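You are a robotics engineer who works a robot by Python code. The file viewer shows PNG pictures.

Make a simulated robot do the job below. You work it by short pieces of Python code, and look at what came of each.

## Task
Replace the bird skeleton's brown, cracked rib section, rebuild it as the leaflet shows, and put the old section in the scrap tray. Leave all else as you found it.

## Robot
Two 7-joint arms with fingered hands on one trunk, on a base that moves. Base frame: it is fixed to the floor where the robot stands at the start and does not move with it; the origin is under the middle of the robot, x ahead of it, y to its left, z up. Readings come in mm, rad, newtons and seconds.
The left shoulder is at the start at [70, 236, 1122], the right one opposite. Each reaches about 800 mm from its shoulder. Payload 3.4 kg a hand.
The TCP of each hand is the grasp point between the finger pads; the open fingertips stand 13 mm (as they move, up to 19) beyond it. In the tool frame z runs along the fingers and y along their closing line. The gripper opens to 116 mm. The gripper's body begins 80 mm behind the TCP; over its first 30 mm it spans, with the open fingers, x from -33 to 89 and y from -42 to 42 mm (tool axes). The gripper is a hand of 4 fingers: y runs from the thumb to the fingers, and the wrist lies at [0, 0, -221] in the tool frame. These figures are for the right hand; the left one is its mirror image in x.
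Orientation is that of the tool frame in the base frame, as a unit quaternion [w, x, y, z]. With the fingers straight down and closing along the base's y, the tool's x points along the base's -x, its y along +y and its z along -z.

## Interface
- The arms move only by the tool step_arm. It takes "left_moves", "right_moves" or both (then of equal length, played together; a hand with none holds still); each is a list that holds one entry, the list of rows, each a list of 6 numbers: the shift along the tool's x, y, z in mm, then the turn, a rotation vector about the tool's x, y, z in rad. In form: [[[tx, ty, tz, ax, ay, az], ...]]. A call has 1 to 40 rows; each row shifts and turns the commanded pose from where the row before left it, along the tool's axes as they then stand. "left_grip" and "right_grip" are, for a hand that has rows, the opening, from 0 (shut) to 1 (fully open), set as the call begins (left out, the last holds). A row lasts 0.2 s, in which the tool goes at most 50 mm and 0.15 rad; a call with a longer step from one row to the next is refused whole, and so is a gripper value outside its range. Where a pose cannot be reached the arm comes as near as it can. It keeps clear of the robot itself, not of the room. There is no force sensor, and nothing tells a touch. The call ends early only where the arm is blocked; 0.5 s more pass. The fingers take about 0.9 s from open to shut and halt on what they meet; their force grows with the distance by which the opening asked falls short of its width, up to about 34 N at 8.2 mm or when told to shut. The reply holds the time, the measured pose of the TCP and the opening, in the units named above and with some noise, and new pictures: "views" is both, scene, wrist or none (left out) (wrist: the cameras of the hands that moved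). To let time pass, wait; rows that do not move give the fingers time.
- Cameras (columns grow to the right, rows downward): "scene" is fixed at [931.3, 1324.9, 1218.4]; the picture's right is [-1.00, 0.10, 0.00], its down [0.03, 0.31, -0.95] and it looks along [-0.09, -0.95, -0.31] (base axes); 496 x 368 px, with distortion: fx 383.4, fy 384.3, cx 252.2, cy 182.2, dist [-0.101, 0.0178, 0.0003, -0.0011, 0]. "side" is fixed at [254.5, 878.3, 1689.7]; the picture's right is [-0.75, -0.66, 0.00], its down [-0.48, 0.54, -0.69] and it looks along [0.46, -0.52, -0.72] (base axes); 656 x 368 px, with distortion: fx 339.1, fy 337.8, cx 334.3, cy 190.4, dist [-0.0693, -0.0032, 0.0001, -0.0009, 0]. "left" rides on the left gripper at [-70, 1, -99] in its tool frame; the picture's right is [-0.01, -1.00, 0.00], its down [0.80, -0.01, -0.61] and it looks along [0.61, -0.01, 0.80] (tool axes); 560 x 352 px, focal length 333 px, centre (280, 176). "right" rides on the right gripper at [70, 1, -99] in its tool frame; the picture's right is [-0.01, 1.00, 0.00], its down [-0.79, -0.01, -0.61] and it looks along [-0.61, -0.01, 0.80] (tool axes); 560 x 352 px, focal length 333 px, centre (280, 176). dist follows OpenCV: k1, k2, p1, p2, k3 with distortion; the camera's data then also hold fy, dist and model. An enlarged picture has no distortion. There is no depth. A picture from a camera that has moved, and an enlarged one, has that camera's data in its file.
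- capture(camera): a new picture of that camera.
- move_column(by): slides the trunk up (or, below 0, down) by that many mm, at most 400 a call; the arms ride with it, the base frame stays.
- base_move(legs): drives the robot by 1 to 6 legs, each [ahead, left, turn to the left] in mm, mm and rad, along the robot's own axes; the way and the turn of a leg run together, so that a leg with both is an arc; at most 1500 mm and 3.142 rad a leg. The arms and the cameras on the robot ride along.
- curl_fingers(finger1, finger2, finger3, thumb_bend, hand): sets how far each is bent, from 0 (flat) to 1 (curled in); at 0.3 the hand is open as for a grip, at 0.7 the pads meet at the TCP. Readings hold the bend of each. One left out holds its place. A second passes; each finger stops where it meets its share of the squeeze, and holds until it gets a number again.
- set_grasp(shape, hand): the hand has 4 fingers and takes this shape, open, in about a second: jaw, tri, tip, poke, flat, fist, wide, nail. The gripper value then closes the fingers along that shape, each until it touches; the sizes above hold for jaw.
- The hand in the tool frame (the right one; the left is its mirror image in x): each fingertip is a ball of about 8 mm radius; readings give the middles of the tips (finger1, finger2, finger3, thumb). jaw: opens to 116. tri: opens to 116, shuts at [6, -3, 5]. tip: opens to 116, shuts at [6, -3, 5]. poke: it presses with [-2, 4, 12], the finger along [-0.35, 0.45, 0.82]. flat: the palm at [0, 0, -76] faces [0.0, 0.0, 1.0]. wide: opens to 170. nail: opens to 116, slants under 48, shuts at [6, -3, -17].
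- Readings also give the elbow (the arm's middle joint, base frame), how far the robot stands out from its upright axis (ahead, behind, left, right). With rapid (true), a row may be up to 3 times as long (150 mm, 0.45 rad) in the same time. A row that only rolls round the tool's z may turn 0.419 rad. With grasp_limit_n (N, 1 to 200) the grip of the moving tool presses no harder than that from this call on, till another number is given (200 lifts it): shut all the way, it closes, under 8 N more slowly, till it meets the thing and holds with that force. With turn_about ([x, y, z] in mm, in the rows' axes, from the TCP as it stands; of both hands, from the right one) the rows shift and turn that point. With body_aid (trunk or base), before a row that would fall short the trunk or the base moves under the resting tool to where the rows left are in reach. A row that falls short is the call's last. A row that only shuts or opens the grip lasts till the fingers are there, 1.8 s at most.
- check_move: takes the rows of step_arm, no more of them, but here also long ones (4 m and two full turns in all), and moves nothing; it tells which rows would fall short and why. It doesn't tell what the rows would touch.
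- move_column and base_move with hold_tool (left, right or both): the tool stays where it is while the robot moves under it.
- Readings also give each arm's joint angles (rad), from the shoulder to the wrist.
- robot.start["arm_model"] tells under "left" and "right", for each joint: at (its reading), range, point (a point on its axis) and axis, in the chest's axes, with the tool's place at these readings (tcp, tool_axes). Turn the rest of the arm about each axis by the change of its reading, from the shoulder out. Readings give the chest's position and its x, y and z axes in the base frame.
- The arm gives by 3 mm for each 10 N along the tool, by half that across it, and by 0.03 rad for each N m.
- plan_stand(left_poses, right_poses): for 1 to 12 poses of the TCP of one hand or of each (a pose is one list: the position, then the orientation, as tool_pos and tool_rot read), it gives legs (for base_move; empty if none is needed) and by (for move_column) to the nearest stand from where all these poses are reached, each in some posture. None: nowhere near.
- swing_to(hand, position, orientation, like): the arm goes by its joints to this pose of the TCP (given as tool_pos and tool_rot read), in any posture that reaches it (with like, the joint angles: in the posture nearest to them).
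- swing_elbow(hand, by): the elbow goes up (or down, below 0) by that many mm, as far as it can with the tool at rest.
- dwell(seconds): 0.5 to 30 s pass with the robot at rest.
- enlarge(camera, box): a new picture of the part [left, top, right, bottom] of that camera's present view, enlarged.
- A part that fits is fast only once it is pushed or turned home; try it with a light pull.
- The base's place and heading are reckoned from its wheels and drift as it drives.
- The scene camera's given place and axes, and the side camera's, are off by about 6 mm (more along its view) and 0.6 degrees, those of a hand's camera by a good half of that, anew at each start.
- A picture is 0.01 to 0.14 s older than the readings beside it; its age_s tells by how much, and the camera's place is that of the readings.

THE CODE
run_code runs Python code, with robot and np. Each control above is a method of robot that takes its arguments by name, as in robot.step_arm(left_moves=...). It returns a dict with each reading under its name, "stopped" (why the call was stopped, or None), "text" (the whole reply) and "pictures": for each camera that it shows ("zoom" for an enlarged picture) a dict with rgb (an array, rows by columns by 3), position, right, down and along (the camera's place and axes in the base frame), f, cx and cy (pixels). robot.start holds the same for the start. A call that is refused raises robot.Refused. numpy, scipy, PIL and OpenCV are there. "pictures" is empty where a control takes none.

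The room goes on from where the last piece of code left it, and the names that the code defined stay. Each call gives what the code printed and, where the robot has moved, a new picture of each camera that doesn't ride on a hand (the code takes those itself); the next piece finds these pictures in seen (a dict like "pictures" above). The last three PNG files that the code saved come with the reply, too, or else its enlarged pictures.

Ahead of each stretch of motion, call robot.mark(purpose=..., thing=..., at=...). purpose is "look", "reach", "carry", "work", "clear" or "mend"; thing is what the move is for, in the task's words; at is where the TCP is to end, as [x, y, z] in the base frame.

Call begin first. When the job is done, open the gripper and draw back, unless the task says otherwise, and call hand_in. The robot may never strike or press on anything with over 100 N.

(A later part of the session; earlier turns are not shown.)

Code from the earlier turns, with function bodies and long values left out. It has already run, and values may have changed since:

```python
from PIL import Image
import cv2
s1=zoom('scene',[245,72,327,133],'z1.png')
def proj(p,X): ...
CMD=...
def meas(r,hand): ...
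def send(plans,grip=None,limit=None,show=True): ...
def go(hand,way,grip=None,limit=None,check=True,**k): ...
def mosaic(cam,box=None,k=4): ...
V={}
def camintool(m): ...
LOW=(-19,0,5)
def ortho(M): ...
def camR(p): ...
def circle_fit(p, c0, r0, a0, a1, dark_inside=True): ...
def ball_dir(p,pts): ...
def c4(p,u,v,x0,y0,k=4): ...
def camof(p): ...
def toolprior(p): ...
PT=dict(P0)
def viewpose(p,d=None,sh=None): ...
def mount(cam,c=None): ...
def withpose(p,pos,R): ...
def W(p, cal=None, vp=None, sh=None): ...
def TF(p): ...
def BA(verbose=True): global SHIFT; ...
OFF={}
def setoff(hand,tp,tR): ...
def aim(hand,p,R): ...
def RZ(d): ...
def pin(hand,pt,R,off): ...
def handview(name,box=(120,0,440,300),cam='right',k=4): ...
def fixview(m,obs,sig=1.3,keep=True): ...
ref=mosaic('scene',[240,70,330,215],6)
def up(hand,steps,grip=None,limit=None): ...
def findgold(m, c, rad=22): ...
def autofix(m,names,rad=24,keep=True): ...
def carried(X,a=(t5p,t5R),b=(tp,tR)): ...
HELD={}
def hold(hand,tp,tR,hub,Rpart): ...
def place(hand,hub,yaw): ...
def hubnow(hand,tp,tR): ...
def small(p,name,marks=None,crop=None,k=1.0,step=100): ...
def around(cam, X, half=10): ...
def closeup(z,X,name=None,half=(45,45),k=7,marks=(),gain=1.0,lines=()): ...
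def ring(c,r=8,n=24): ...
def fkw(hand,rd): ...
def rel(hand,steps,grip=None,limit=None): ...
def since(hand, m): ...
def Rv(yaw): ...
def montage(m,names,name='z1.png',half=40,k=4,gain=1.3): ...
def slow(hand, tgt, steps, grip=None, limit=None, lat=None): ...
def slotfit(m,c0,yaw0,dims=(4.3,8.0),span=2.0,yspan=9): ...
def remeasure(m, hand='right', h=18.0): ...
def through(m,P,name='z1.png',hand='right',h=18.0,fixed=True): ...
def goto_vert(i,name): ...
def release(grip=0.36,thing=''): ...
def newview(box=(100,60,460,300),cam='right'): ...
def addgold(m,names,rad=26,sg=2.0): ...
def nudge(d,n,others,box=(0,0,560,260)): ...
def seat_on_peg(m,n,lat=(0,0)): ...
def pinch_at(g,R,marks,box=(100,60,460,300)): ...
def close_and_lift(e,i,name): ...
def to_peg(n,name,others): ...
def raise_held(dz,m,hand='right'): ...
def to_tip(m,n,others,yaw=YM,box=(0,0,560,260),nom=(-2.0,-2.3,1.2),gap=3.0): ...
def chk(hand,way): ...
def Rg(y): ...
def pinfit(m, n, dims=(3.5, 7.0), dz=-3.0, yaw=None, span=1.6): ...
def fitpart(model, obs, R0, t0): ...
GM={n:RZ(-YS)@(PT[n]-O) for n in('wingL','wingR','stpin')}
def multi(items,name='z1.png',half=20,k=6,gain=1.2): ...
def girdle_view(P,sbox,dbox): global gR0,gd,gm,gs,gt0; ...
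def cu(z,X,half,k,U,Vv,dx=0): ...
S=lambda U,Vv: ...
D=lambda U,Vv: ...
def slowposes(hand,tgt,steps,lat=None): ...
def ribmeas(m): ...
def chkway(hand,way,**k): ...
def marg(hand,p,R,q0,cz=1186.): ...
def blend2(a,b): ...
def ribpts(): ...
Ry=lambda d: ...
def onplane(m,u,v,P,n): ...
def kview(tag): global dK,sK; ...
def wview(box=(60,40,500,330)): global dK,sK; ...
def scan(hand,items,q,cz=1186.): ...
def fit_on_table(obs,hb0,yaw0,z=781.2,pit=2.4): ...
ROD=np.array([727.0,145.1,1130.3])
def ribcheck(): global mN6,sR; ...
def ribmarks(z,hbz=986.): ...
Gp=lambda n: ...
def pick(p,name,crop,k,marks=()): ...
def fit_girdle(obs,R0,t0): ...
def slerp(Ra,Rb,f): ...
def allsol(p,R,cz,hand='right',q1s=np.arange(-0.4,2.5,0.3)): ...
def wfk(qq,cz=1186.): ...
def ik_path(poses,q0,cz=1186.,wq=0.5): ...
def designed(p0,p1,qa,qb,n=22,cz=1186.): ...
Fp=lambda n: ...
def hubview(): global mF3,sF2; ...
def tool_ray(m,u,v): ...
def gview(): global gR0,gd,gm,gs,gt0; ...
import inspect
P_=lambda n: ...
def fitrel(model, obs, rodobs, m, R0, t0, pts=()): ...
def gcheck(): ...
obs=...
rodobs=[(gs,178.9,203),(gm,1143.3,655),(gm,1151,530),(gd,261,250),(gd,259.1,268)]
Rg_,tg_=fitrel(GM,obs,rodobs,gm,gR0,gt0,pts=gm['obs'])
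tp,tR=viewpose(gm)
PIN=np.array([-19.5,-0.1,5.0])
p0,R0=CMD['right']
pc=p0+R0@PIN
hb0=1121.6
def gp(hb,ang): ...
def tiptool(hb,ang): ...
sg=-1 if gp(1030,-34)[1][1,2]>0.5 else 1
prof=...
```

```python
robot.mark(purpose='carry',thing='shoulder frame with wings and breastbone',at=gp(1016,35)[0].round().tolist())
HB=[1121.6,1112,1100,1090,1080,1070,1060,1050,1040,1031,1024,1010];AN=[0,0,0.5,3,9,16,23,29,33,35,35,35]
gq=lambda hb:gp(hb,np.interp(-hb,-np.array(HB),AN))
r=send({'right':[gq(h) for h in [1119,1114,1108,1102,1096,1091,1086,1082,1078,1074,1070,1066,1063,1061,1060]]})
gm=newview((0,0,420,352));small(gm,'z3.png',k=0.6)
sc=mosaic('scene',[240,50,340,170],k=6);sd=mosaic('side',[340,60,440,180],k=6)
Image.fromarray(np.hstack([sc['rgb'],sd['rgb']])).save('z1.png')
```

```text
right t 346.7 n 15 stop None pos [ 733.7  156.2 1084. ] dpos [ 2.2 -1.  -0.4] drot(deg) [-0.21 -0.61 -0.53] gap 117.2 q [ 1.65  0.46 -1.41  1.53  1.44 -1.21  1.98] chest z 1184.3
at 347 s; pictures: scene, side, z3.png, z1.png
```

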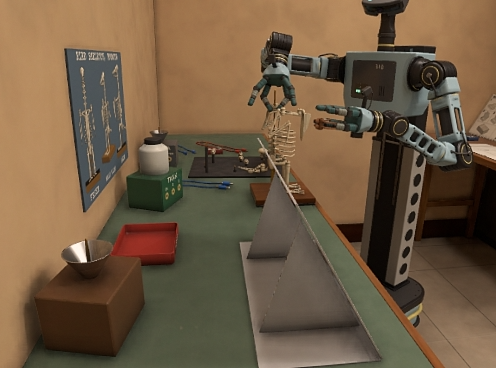

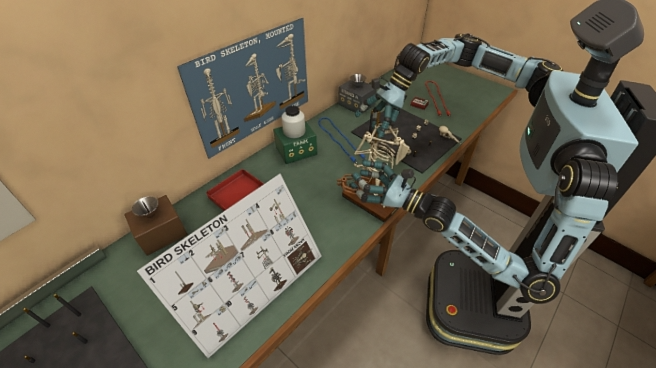

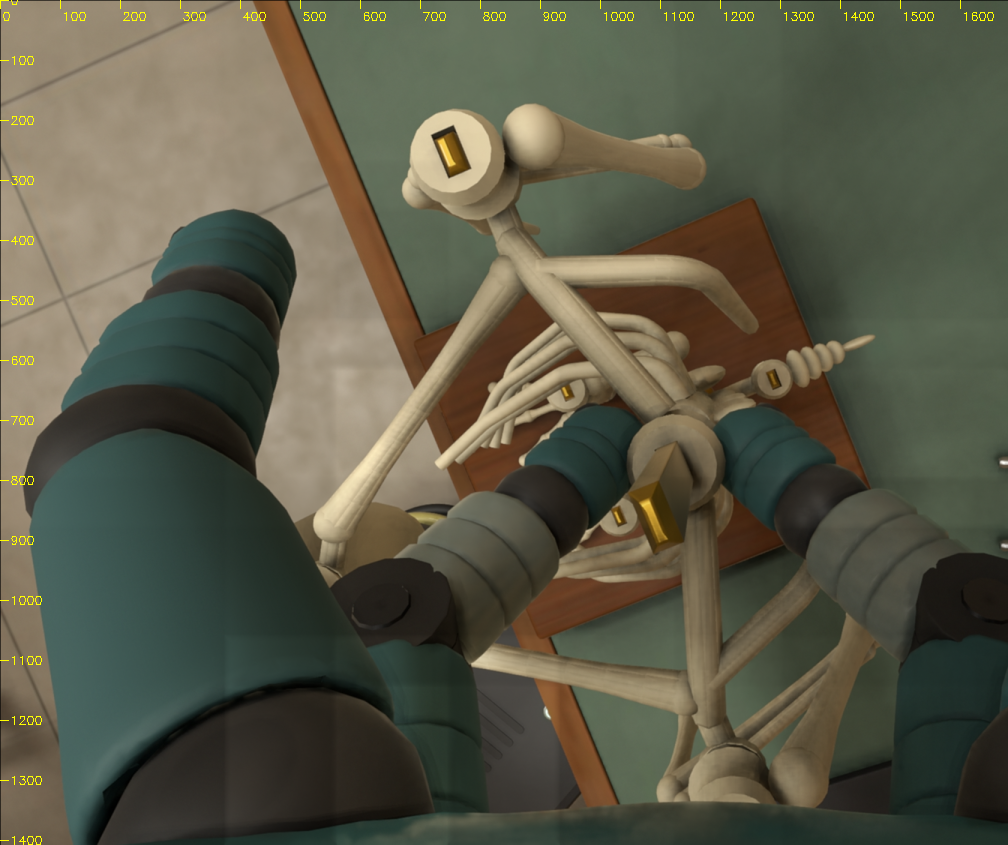

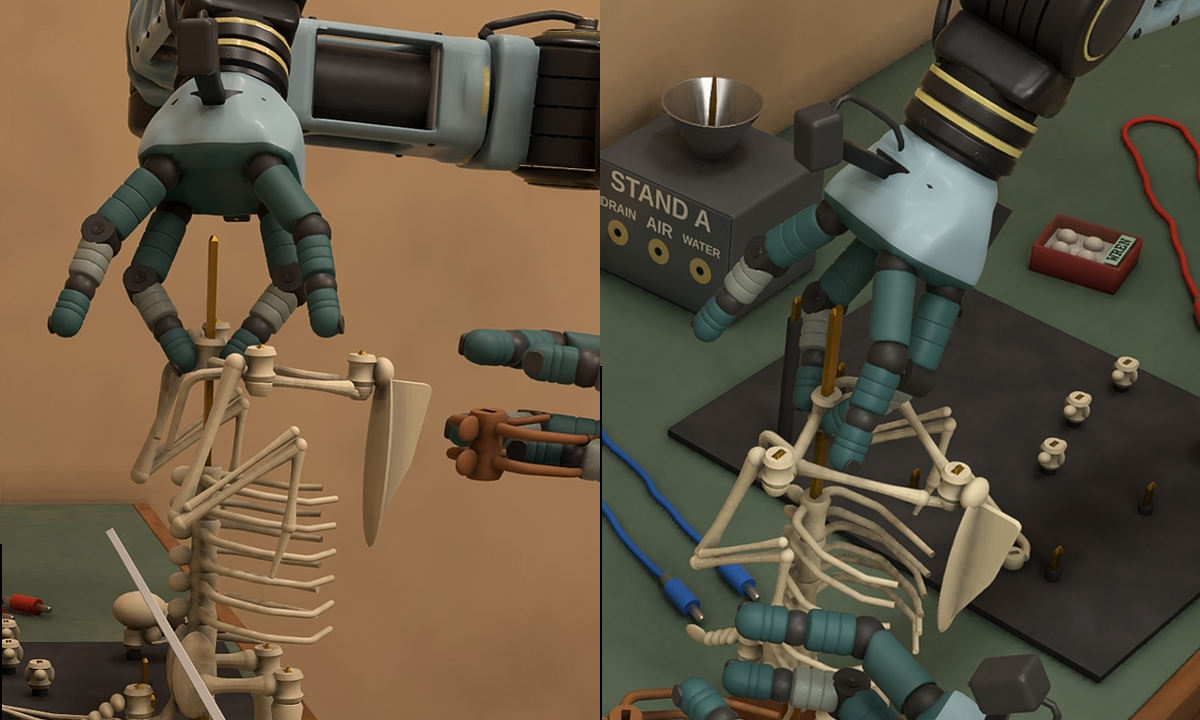

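```python
def rodcheck(X=None,name='z1.png',marks=(),half=(90,90),k=4):
    global gs,gd
    X=ROD-[0,0,45] if X is None else X
    gs=around('scene',X);gd=around('side',X)
    Image.fromarray(np.hstack([closeup(z,X,None,half=half,k=k,gain=1.3,marks=[ROD]+list(marks)) for z in(gs,gd)])).save(name)
    print([proj(W(z),ROD).round(1) for z in(gs,gd)])
rodcheck(marks=[np.r_[ROD[:2],1060],np.r_[ROD[:2],1078]],half=(110,120))
autofix(gm,['hipL','hipR','tailpin'],rad=18,keep=False);print(proj(W(gm),ROD))
```

```text
[array([246.3,  96.1]), array([335.1, 113.1])]
[('hipL', 941.8, 652.8), ('hipR', 1028.7, 860.9), ('tailpin', 1287.4, 630.4)]
view v127 dev [ 0.07  0.36 -0.04] [ 0.01  0.   -0.04] res px [-0.2 -2.8  0.3  0.1 -0.2  2. ] 
   true-cmd [ 2.16 -0.07 -0.42] [-0.11 -0.62 -0.54]
[1091.69  872.05]
at 347 s; pictures: z1.png
```

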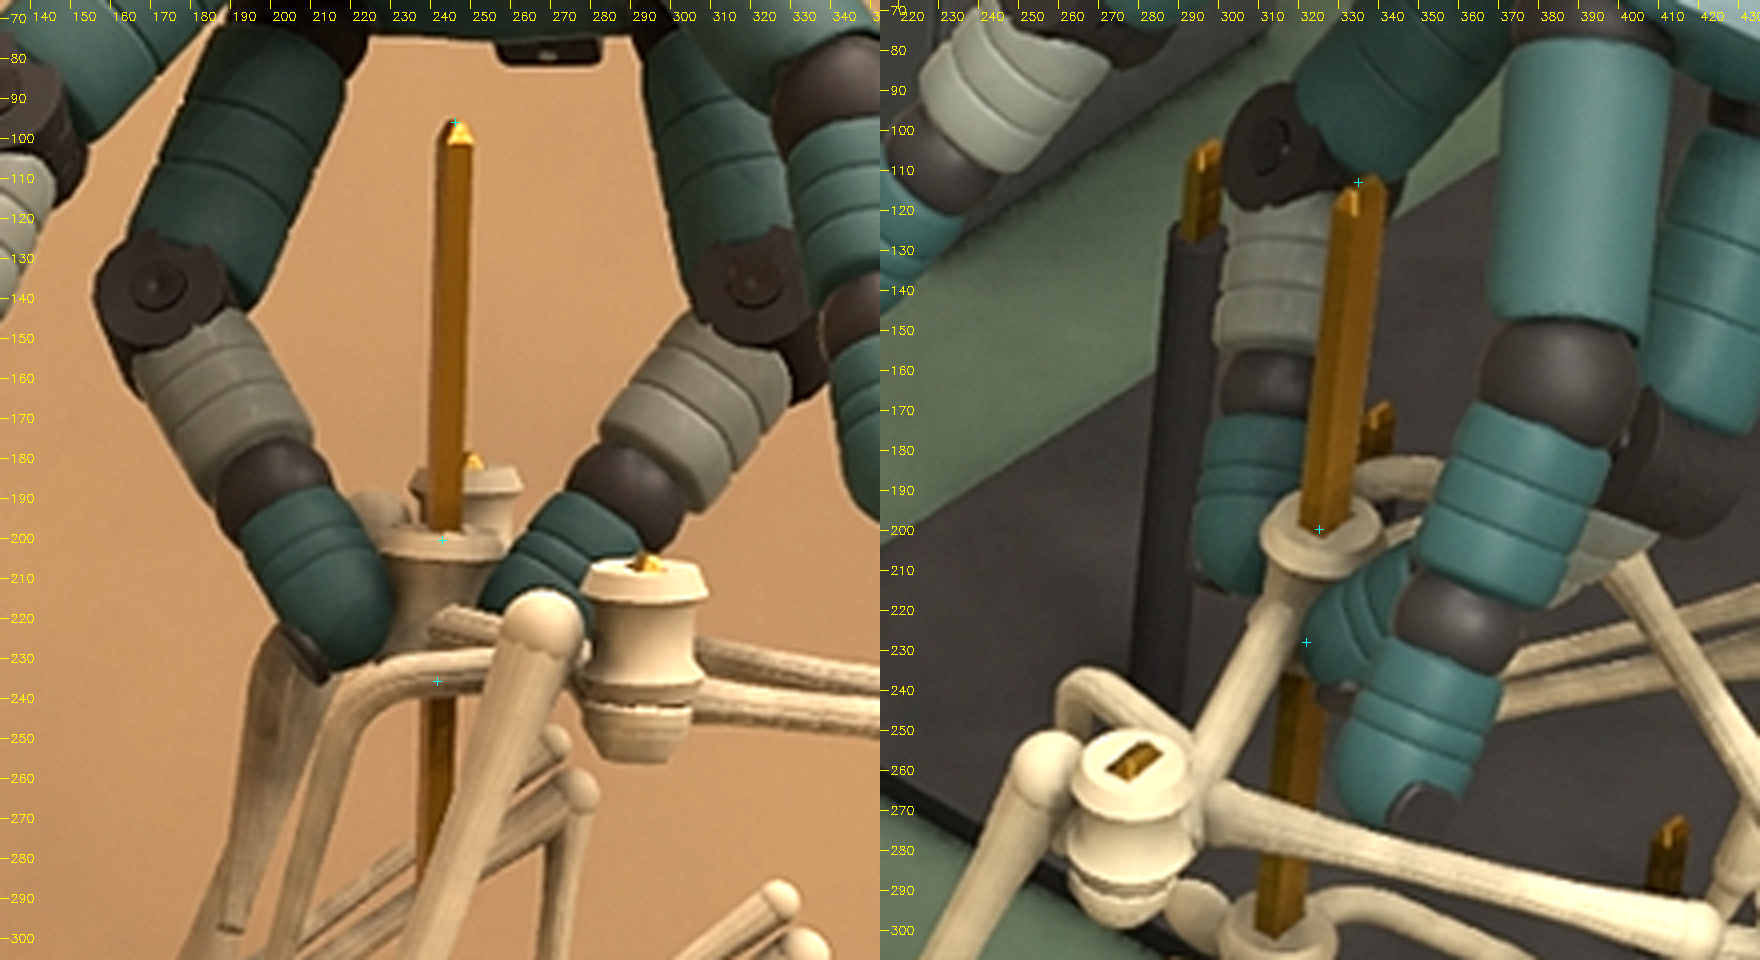

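```python
r=send({'right':[gq(h) for h in [1058,1054,1050,1045,1040,1035,1030]]+[gp(1026,35),gp(1023,34),gp(1021,33)]})
rodcheck(X=np.r_[ROD[:2],1030]+[-15,0,0],marks=[np.r_[ROD[:2],1015.8],np.r_[ROD[:2],1033.8],PT['wingL'],PT['wingR'],PT['stpin']],half=(125,100),k=3.6)
gm=newview((0,0,560,352));small(gm,'z3.png',k=0.5)
```

```text
right t 349.3 n 10 stop None pos [ 733.6  153.7 1046.5] dpos [ 3.  -0.8 -1. ] drot(deg) [ 0.14 -0.86 -0.77] gap 117.2 q [ 1.54  0.6  -1.47  1.74  1.22 -0.96  2.12] chest z 1185.4
[array([222.6, -13. ]), array([317.8,  16.6])]
at 349 s; pictures: scene, side, z1.png, z3.png
```

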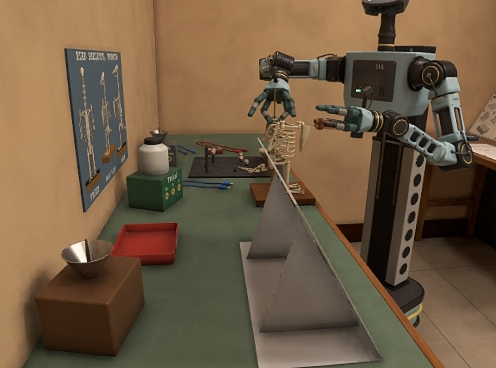

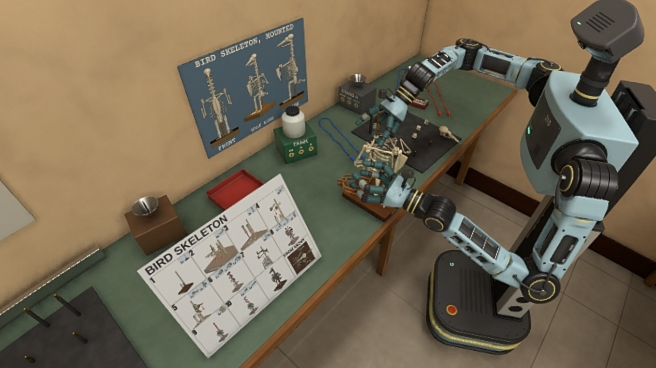

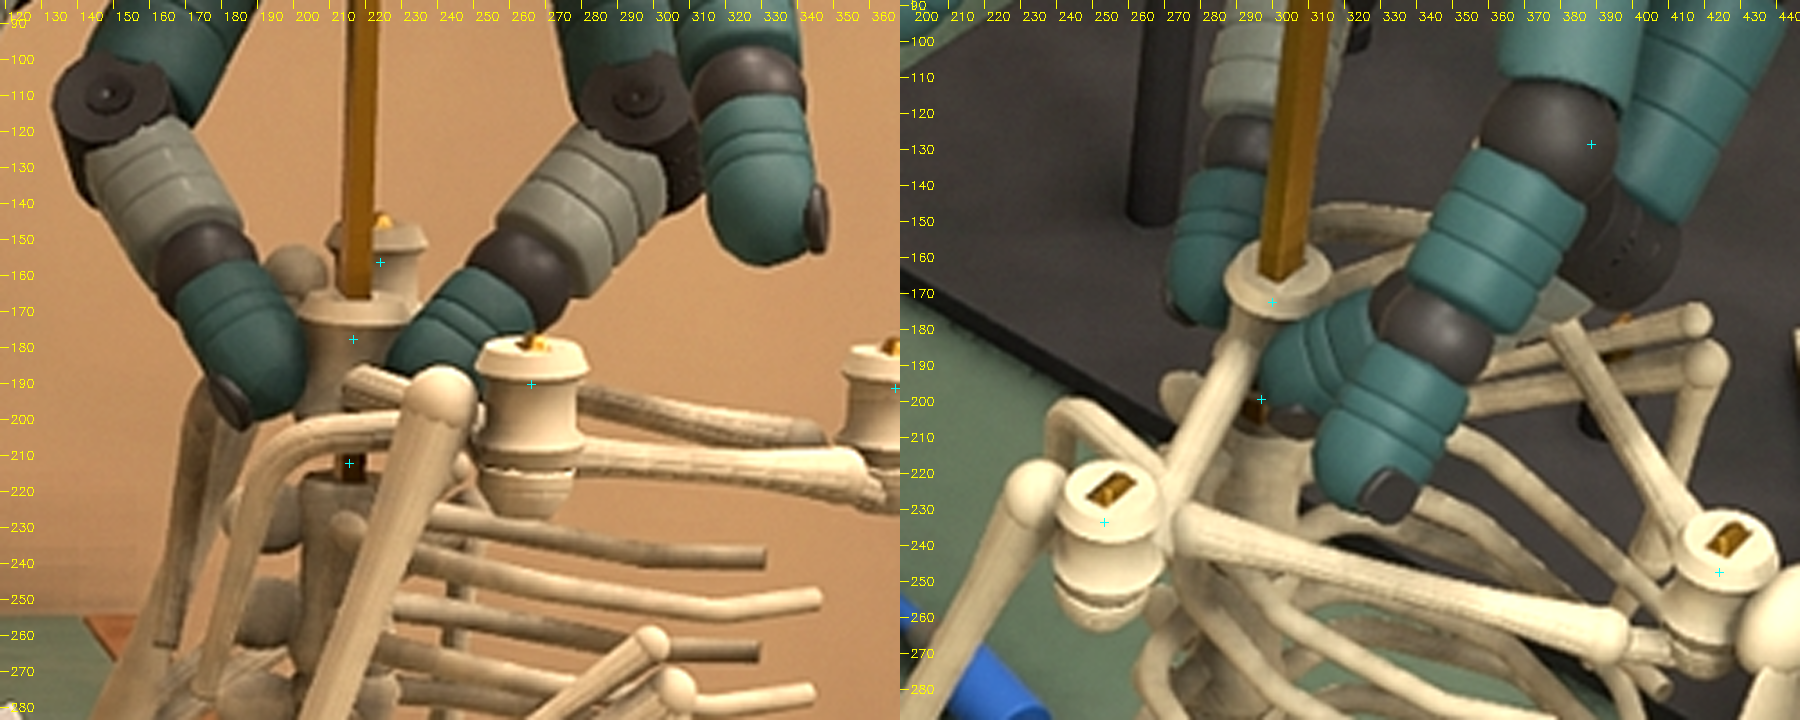

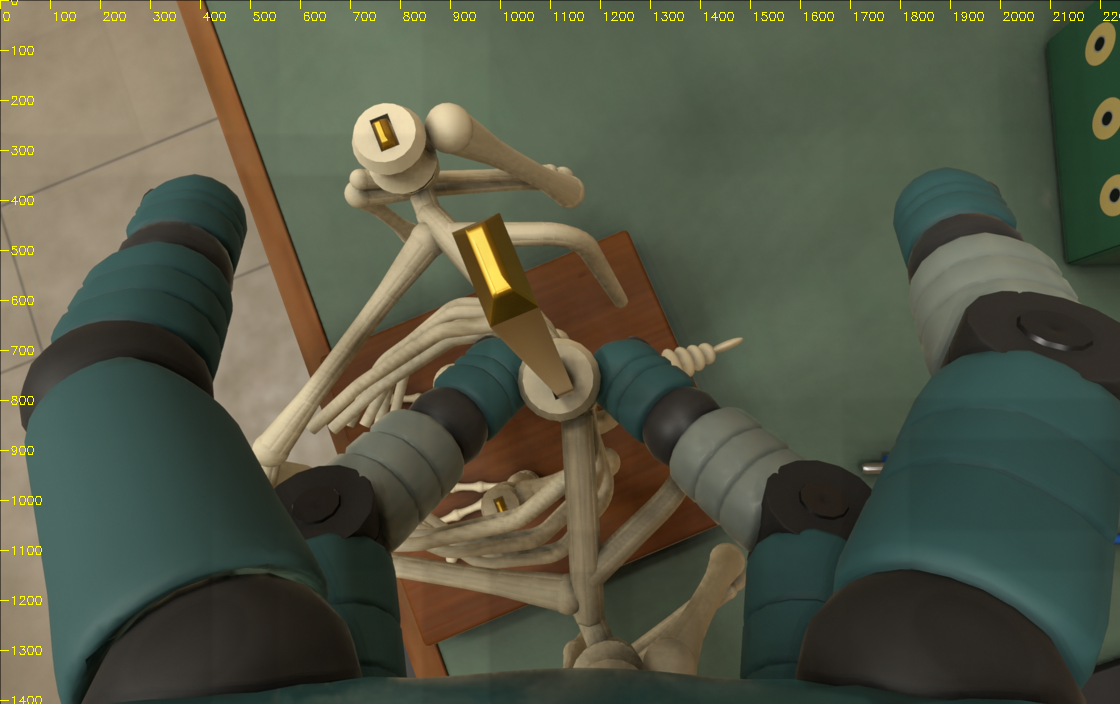

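```python
robot.mark(purpose='work',thing='shoulder frame: press home on the rod',at=gp(1011,33)[0].round().tolist())
r=rel('right',[[0,0,-2],[0,0,-2.5],[0,0,-2.5],[0,0,-2],[0,0,-1.5]])
GMK=[np.r_[ROD[:2],1015.8],np.r_[ROD[:2],1033.8],PT['wingL'],PT['wingR'],PT['stpin']]
rodcheck(X=np.r_[ROD[:2],1025]+[-35,0,0],marks=GMK,half=(125,80),k=3.6)
print({k:r[k] for k in r if 'right' in k and ('tip' in k or 'bend' in k or 'finger' in k)})
```

```text
right t 350.9 n 5 stop None pos [ 733.2  153.5 1038.1] dpos [ 2.6 -1.   1.1] drot(deg) [ 0.25 -0.91 -0.67] gap 117.2 q [ 1.52  0.6  -1.47  1.74  1.2  -0.94  2.12] chest z 1184.6
[array([186.1, -18.7]), array([288. ,  -7.4])]
{'right_finger_gap': 117.2, 'right_bend': [0.3, 0.67, 0.65, 0.31], 'right_fingertips': [[19.0, 66.6, 3.6], [-18.8, 12.6, 5.7], [-19.3, -13.7, 6.1], [18.8, -65.6, 3.9]]}
at 351 s; pictures: scene, side, z1.png
```

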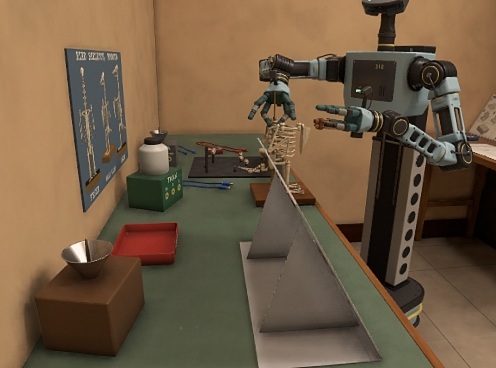

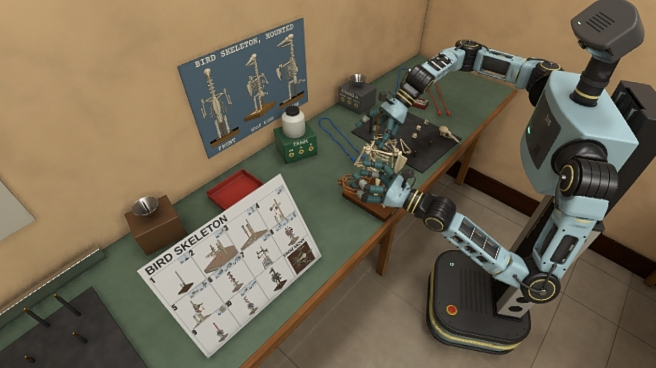

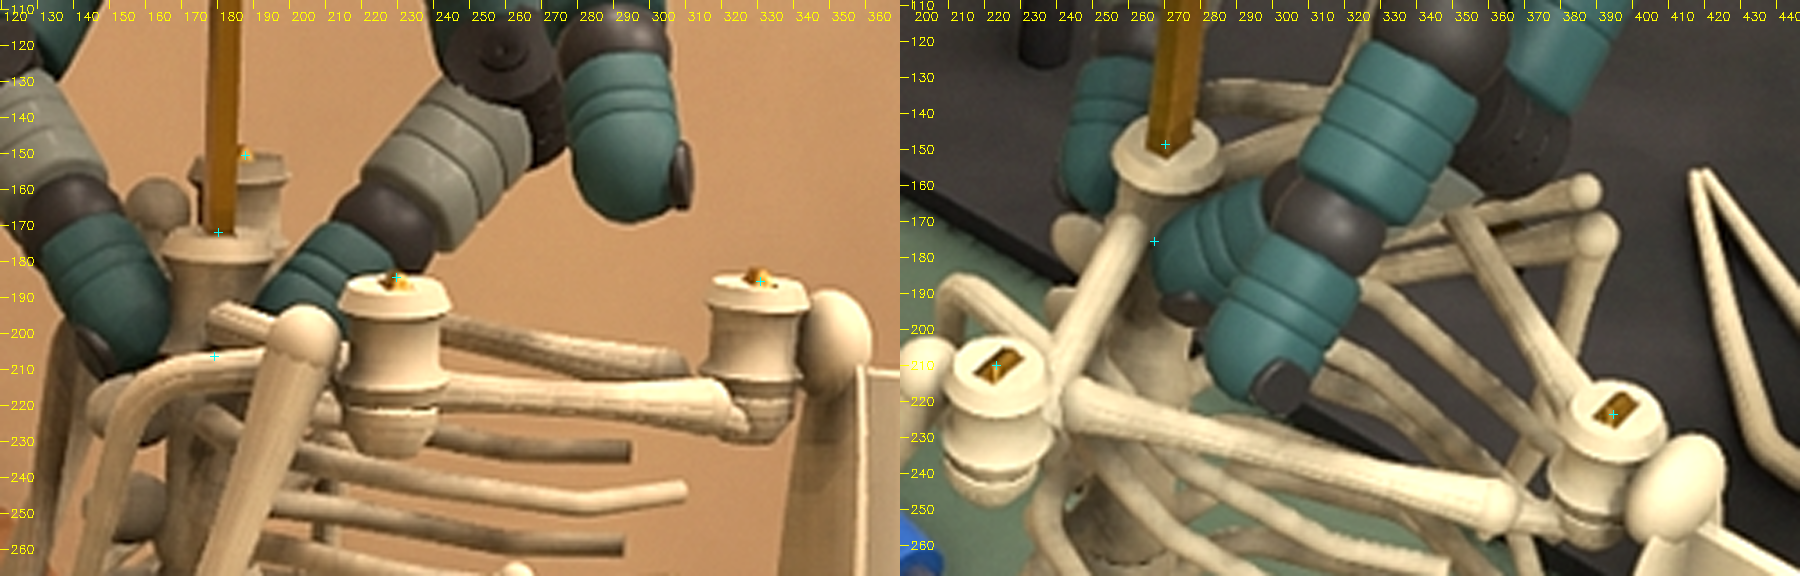

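```python
r=rel('right',[[0,0,-1],[0,0,-1]])
tp,tR=meas(r,'right');print('LOW true',tp+tR@np.array(LOW))
robot.mark(purpose='clear',thing='shoulder frame',at=(CMD['right'][0]+[0,0,4]).round().tolist())
r=rel('right',[[0,0,2],[0,0,1.5],[0,0,0]],grip=0.30,limit=10)
print(r['right_fingertips'])
rodcheck(X=np.r_[ROD[:2],1000]+[-25,0,0],marks=GMK,half=(140,130),k=3.2)
```

```text
right t 351.3 n 2 stop None pos [ 733.6  153.5 1036.7] dpos [ 3.  -1.   1.7] drot(deg) [ 0.28 -0.95 -0.61] gap 117.2 q [ 1.52  0.6  -1.47  1.74  1.2  -0.94  2.12] chest z 1184.6
LOW true [ 729.22  144.32 1019.89]
right t 352.5 n 3 stop None pos [ 734.8  152.5 1037.8] dpos [ 4.2 -2.  -0.7] drot(deg) [ 0.03 -0.88 -0.86] gap 30.4 q [ 1.52  0.6  -1.47  1.74  1.2  -0.95  2.12] chest z 1184.5
[[18.5, 32.4, 5.1], [-19.2, 11.9, 5.3], [-19.1, -15.9, 6.0], [18.3, -28.8, 4.3]]
[array([204.5, -67.2]), array([312. , -37.6])]
at 353 s; pictures: scene, side, z1.png
```

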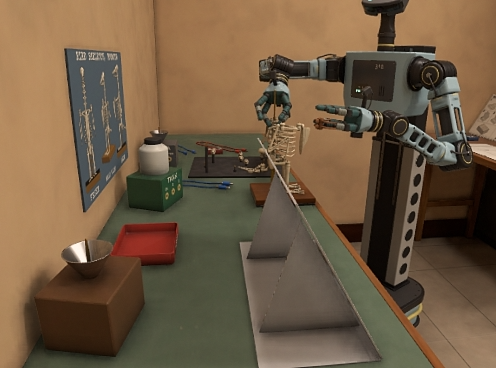

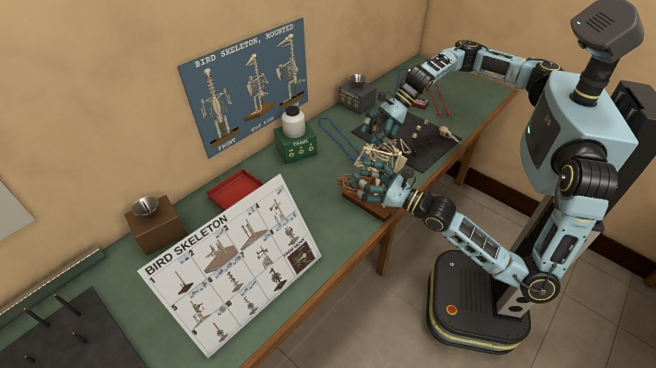

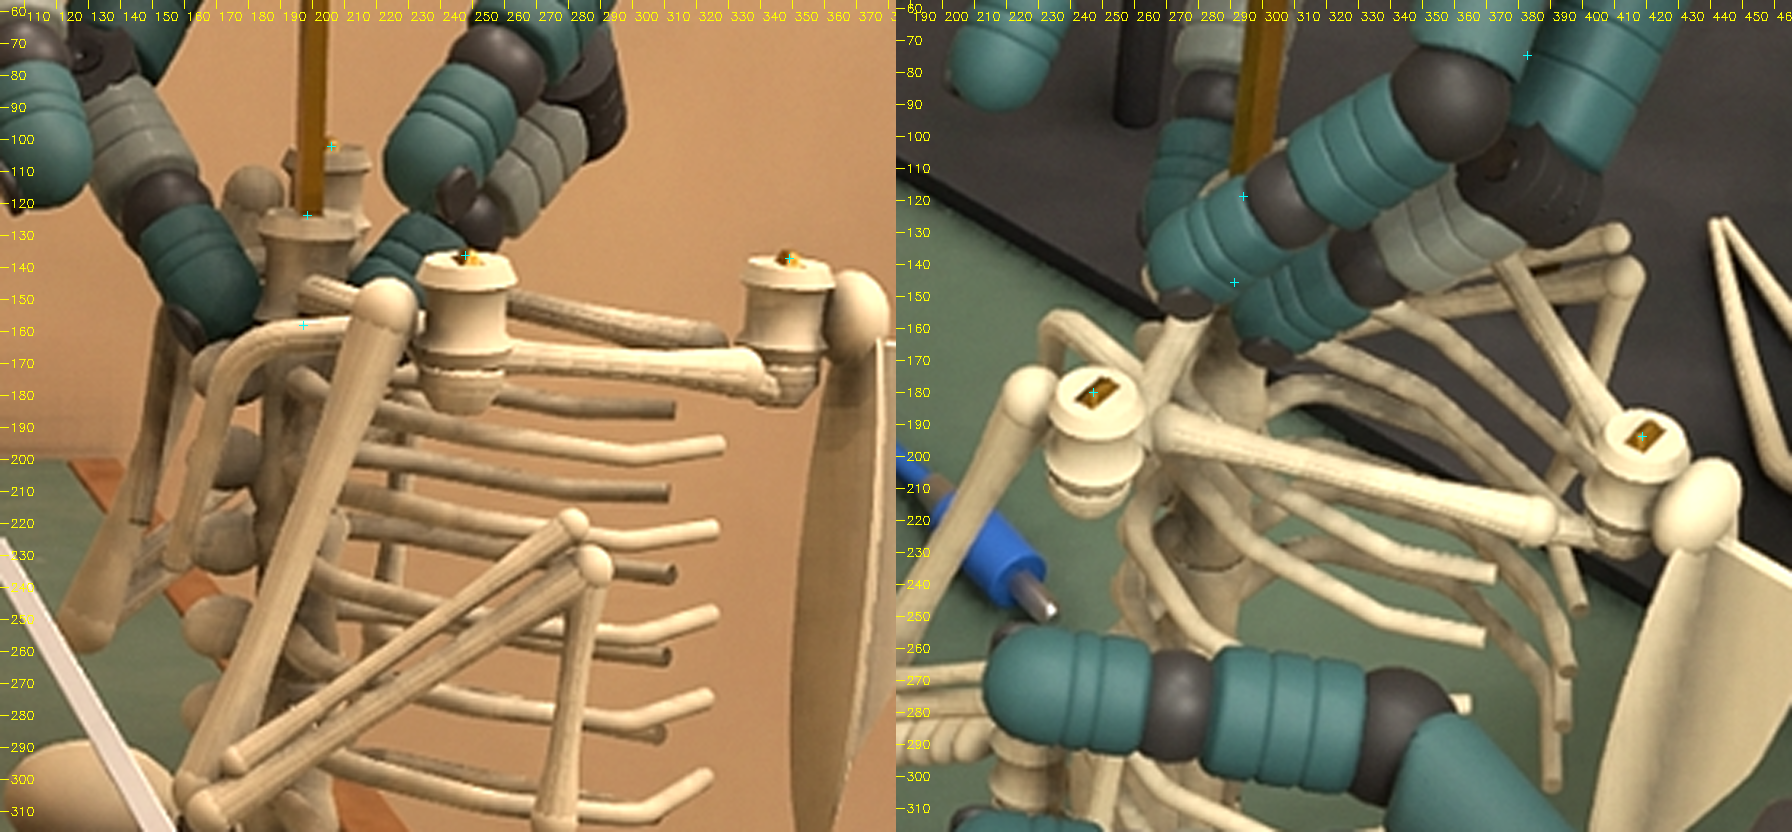

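```python
r=rel('right',[[0,0,0]],grip=0.36)
print(r['right_fingertips'],r['right_bend'])
rodcheck(X=np.r_[ROD[:2],1000]+[-25,0,0],marks=GMK,half=(140,130),k=3.2)
```

```text
right t 354.2 n 1 stop None pos [ 734.7  153.5 1037.3] dpos [ 4.1 -1.  -1.2] drot(deg) [ 0.03 -0.88 -0.86] gap 42.0 q [ 1.52  0.6  -1.47  1.74  1.2  -0.95  2.12] chest z 1184.7
[[18.5, 29.3, 5.3], [-19.1, 30.3, 3.9], [-19.2, -28.7, 4.5], [18.3, -28.8, 4.3]] [0.56, 0.55, 0.55, 0.56]
[array([204.5, -67.2]), array([312. , -37.6])]
at 354 s; pictures: scene, side, z1.png
```

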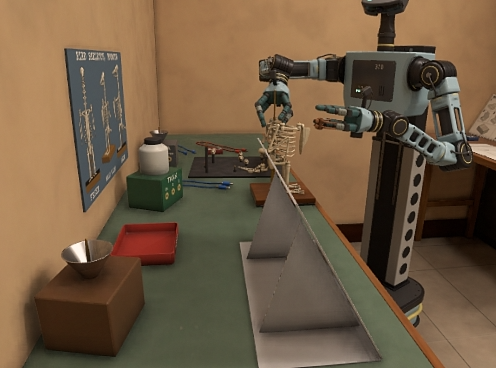

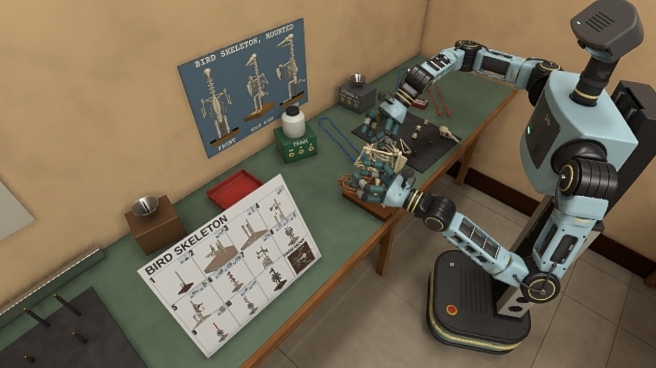

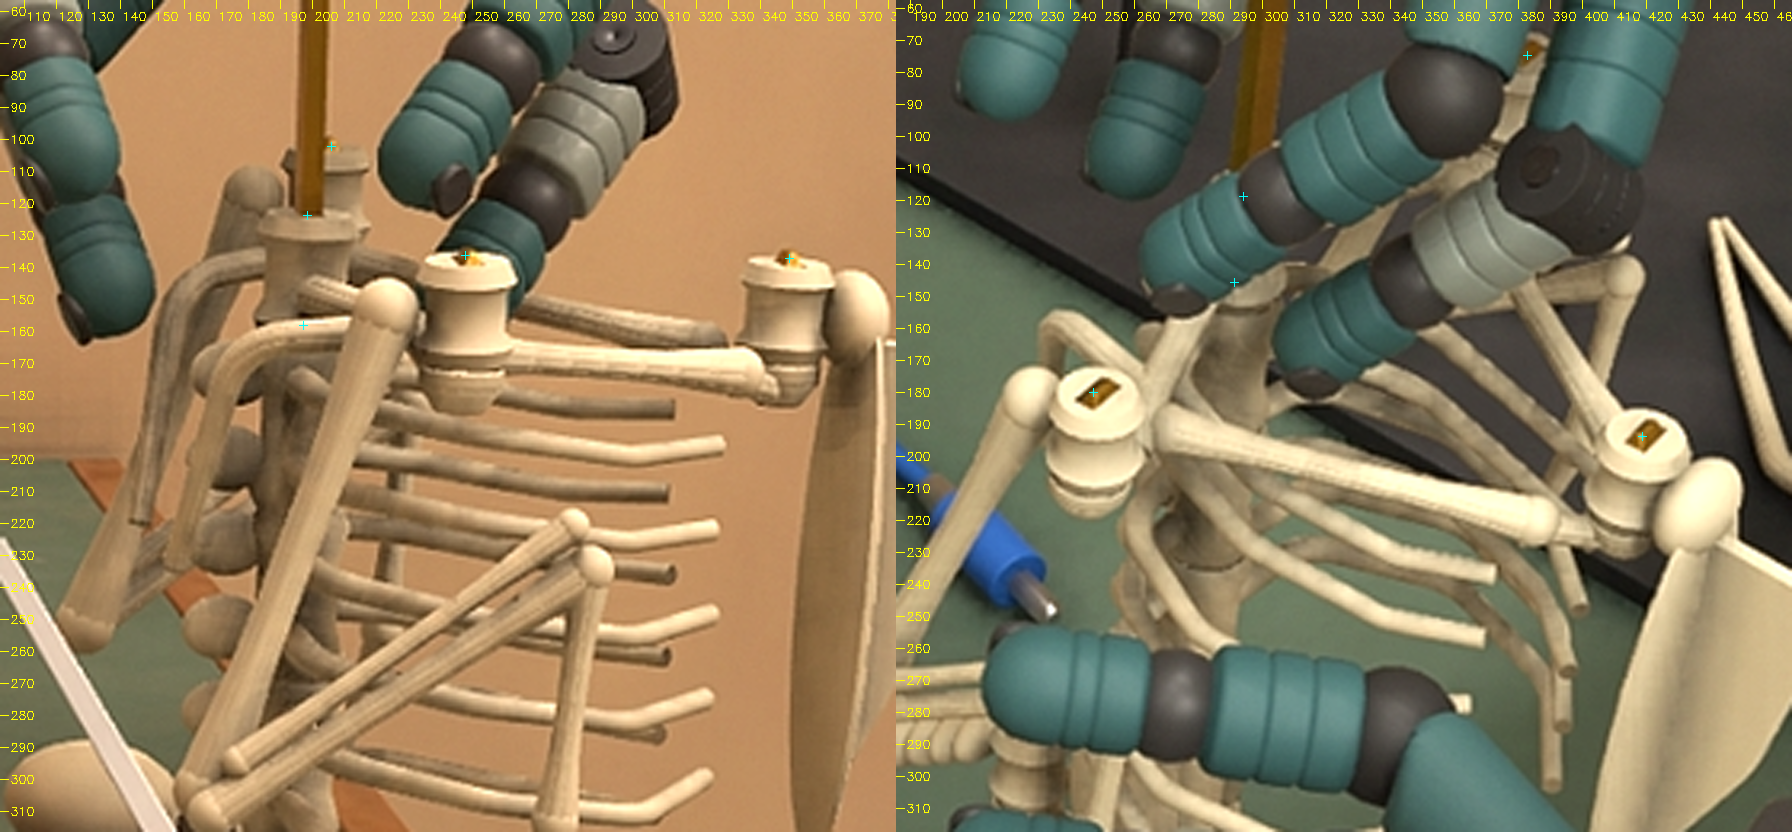

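```python
cands=[]
def scanv(n,v,d=0):
    if isinstance(v,dict):
        if 'rgb' in v and 'position' in v:
            if np.linalg.norm(np.array(v['position'])-[931.3,1324.9,1218.4])<30 or np.linalg.norm(np.array(v['position'])-[254.5,878.3,1689.7])<30:
                v.setdefault('cam','scene' if v['position'][1]>1000 else 'side')
                c=proj(W(v),[700,145,1000]);H,Wd=v['rgb'].shape[:2]
                if 0<c[0]<Wd and 0<c[1]<H: cands.append((n,v['cam'],v['rgb'].shape,round(v['f'])))
        elif d<1:
            for k,x in v.items(): scanv('%s[%r]'%(n,k),x,d+1)
    elif isinstance(v,list) and d<1 and len(v)<30:
        for i,x in enumerate(v): scanv('%s[%d]'%(n,i),x,d+1)
for n,v in list(globals().items()):
    if not n.startswith('_'): scanv(n,v)
print(cands)
```

```text
[("seen['scene']", 'scene', (368, 496, 3), 383), ("seen['side']", 'side', (368, 656, 3), 339), ('z2', 'side', (373, 656, 3), 1763), ('z3', 'side', (373, 656, 3), 1779), ('s1', 'scene', (369, 496, 3), 2275), ('s2', 'scene', (369, 496, 3), 2301), ('d3', 'side', (373, 656, 3), 1779), ('a2', 'side', (373, 656, 3), 2384), ('a3', 'side', (373, 656, 3), 2500), ('SC', 'scene', (368, 496, 3), 383), ('SD', 'side', (368, 656, 3), 339), ('t3', 'scene', (369, 496, 3), 537), ('full', 'side', (373, 656, 3), 298), ('b1', 'scene', (369, 496, 3), 3495), ('B1', 'scene', (369, 496, 3), 3495), ('A3', 'side', (373, 656, 3), 2500), ('A2', 'side', (373, 656, 3), 2384), ("V['s3']", 'scene', (720, 540, 3), 2300), ("V['d3']", 'side', (960, 660, 3), 2035), ("V['d7']", 'side', (420, 420, 3), 2035), ("V['s8']", 'scene', (450, 420, 3), 2300), ("V['s9']", 'scene', (300, 330, 3), 2300), ("V['s16']", 'scene', (369, 496, 3), 2295), ("V['d16']", 'side', (373, 656, 3), 1991), ('ref', 'scene', (870, 540, 3), 2300), ('za', 'scene',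 (369, 496, 3), 2312), ('dj', 'side', (373, 656, 3), 2000), ('sc', 'scene', (720, 600, 3), 2300), ('sa', 'scene', (480, 450, 3), 2300), ('sb', 'scene', (480, 450, 3), 2300), ('sd', 'side', (720, 600, 3), 2035), ('gs', 'scene', (369, 496, 3), 2299), ('gd', 'side', (373, 656, 3), 2009), ('sB', 'scene', (369, 496, 3), 2302), ('dB', 'side', (373, 656, 3), 2009), ('sL', 'scene', (372, 498, 3), 2300), ('s0', 'scene', (368, 496, 3), 383), ('zK', 'scene', (369, 496, 3), 2309), ('dK', 'side', (373, 656, 3), 2015), ('zL', 'scene', (369, 496, 3), 2271), ('sR', 'scene', (369, 496, 3), 2299), ('sS', 'scene', (369, 496, 3), 2297), ('sP', 'scene', (369, 496, 3), 2309), ('dP', 'side', (373, 656, 3), 2018), ('dG', 'side', (373, 656, 3), 1988), ('dF', 'side', (480, 720, 3), 2035), ('dF2', 'side', (373, 656, 3), 1988), ('dF3', 'side', (373, 656, 3), 1988), ('dF5', 'side', (373, 656, 3), 1988)]
at 354 s; pictures: none, as the robot has not moved
```

```python
def warpto(src,dst,shift=np.zeros(3),at=(700,145,1000)):
    # src resampled to dst's pixels (same fixed camera), with the scene moved by shift
    s=dst['f']/src['f'];d=proj(W(dst),np.array(at)+shift)-proj(W(dst),np.array(at,float))
    M=np.array([[s,0,dst['cx']-s*src['cx']+d[0]],[0,s,dst['cy']-s*src['cy']+d[1]]])
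    o=dict(dst);o['rgb']=cv2.warpAffine(src['rgb'],M,dst['rgb'].shape[1::-1],flags=cv2.INTER_CUBIC);return o
now=mosaic('scene',[250,80,330,200],k=6)
ims=[warpto(x,now,np.array([0,4.5,0]))['rgb'] for x in(s1,V['s3'],ref)]+[now['rgb']]
Image.fromarray(np.hstack(ims)).save('z1.png')
```

```text
at 354 s; pictures: z1.png
```

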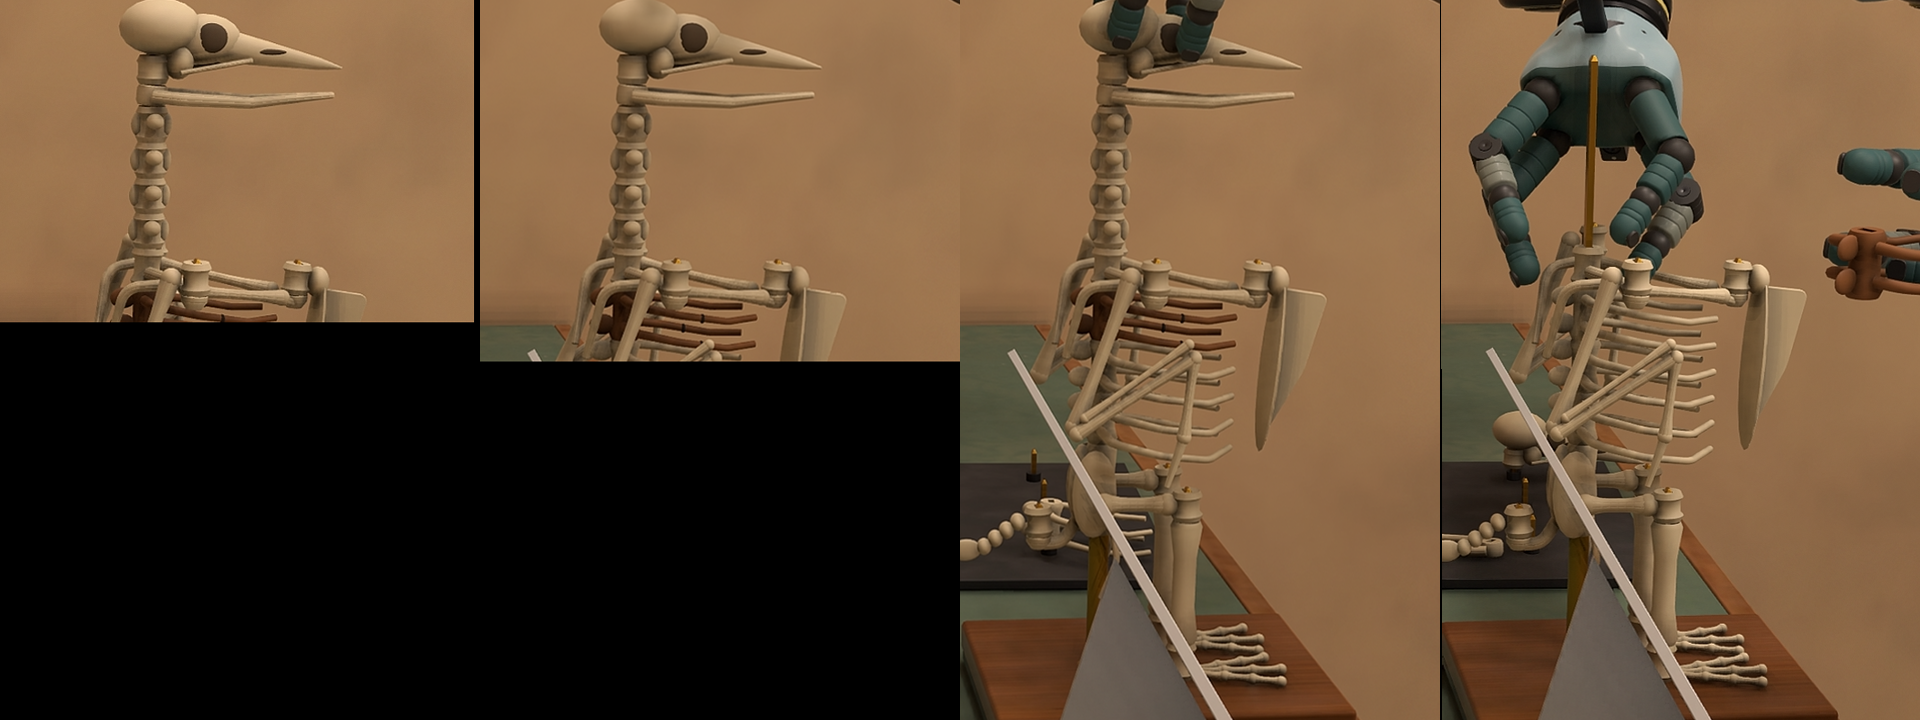

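```python
REF0=ref
def overlay(src,name='z1.png',box=[250,80,330,200],crop=(40,200,400,520),k=3,cam='scene'):
    now=mosaic(cam,box,k=6);a=warpto(src,now,np.array([0,4.5,0]))
    x0,y0,x1,y1=crop;g=lambda im:cv2.resize(im[y0:y1,x0:x1],None,fx=k,fy=k,interpolation=cv2.INTER_CUBIC)
    Image.fromarray(g(blend2(a,now))).save(name);return now
now=overlay(REF0)
dn=mosaic('side',[330,70,450,210],k=6)
Image.fromarray(np.hstack([warpto(V['d3'],dn,np.array([0,4.5,0]))['rgb'],dn['rgb']])).save('z2.png')
```

```text
at 354 s; pictures: z1.png, z2.png
```

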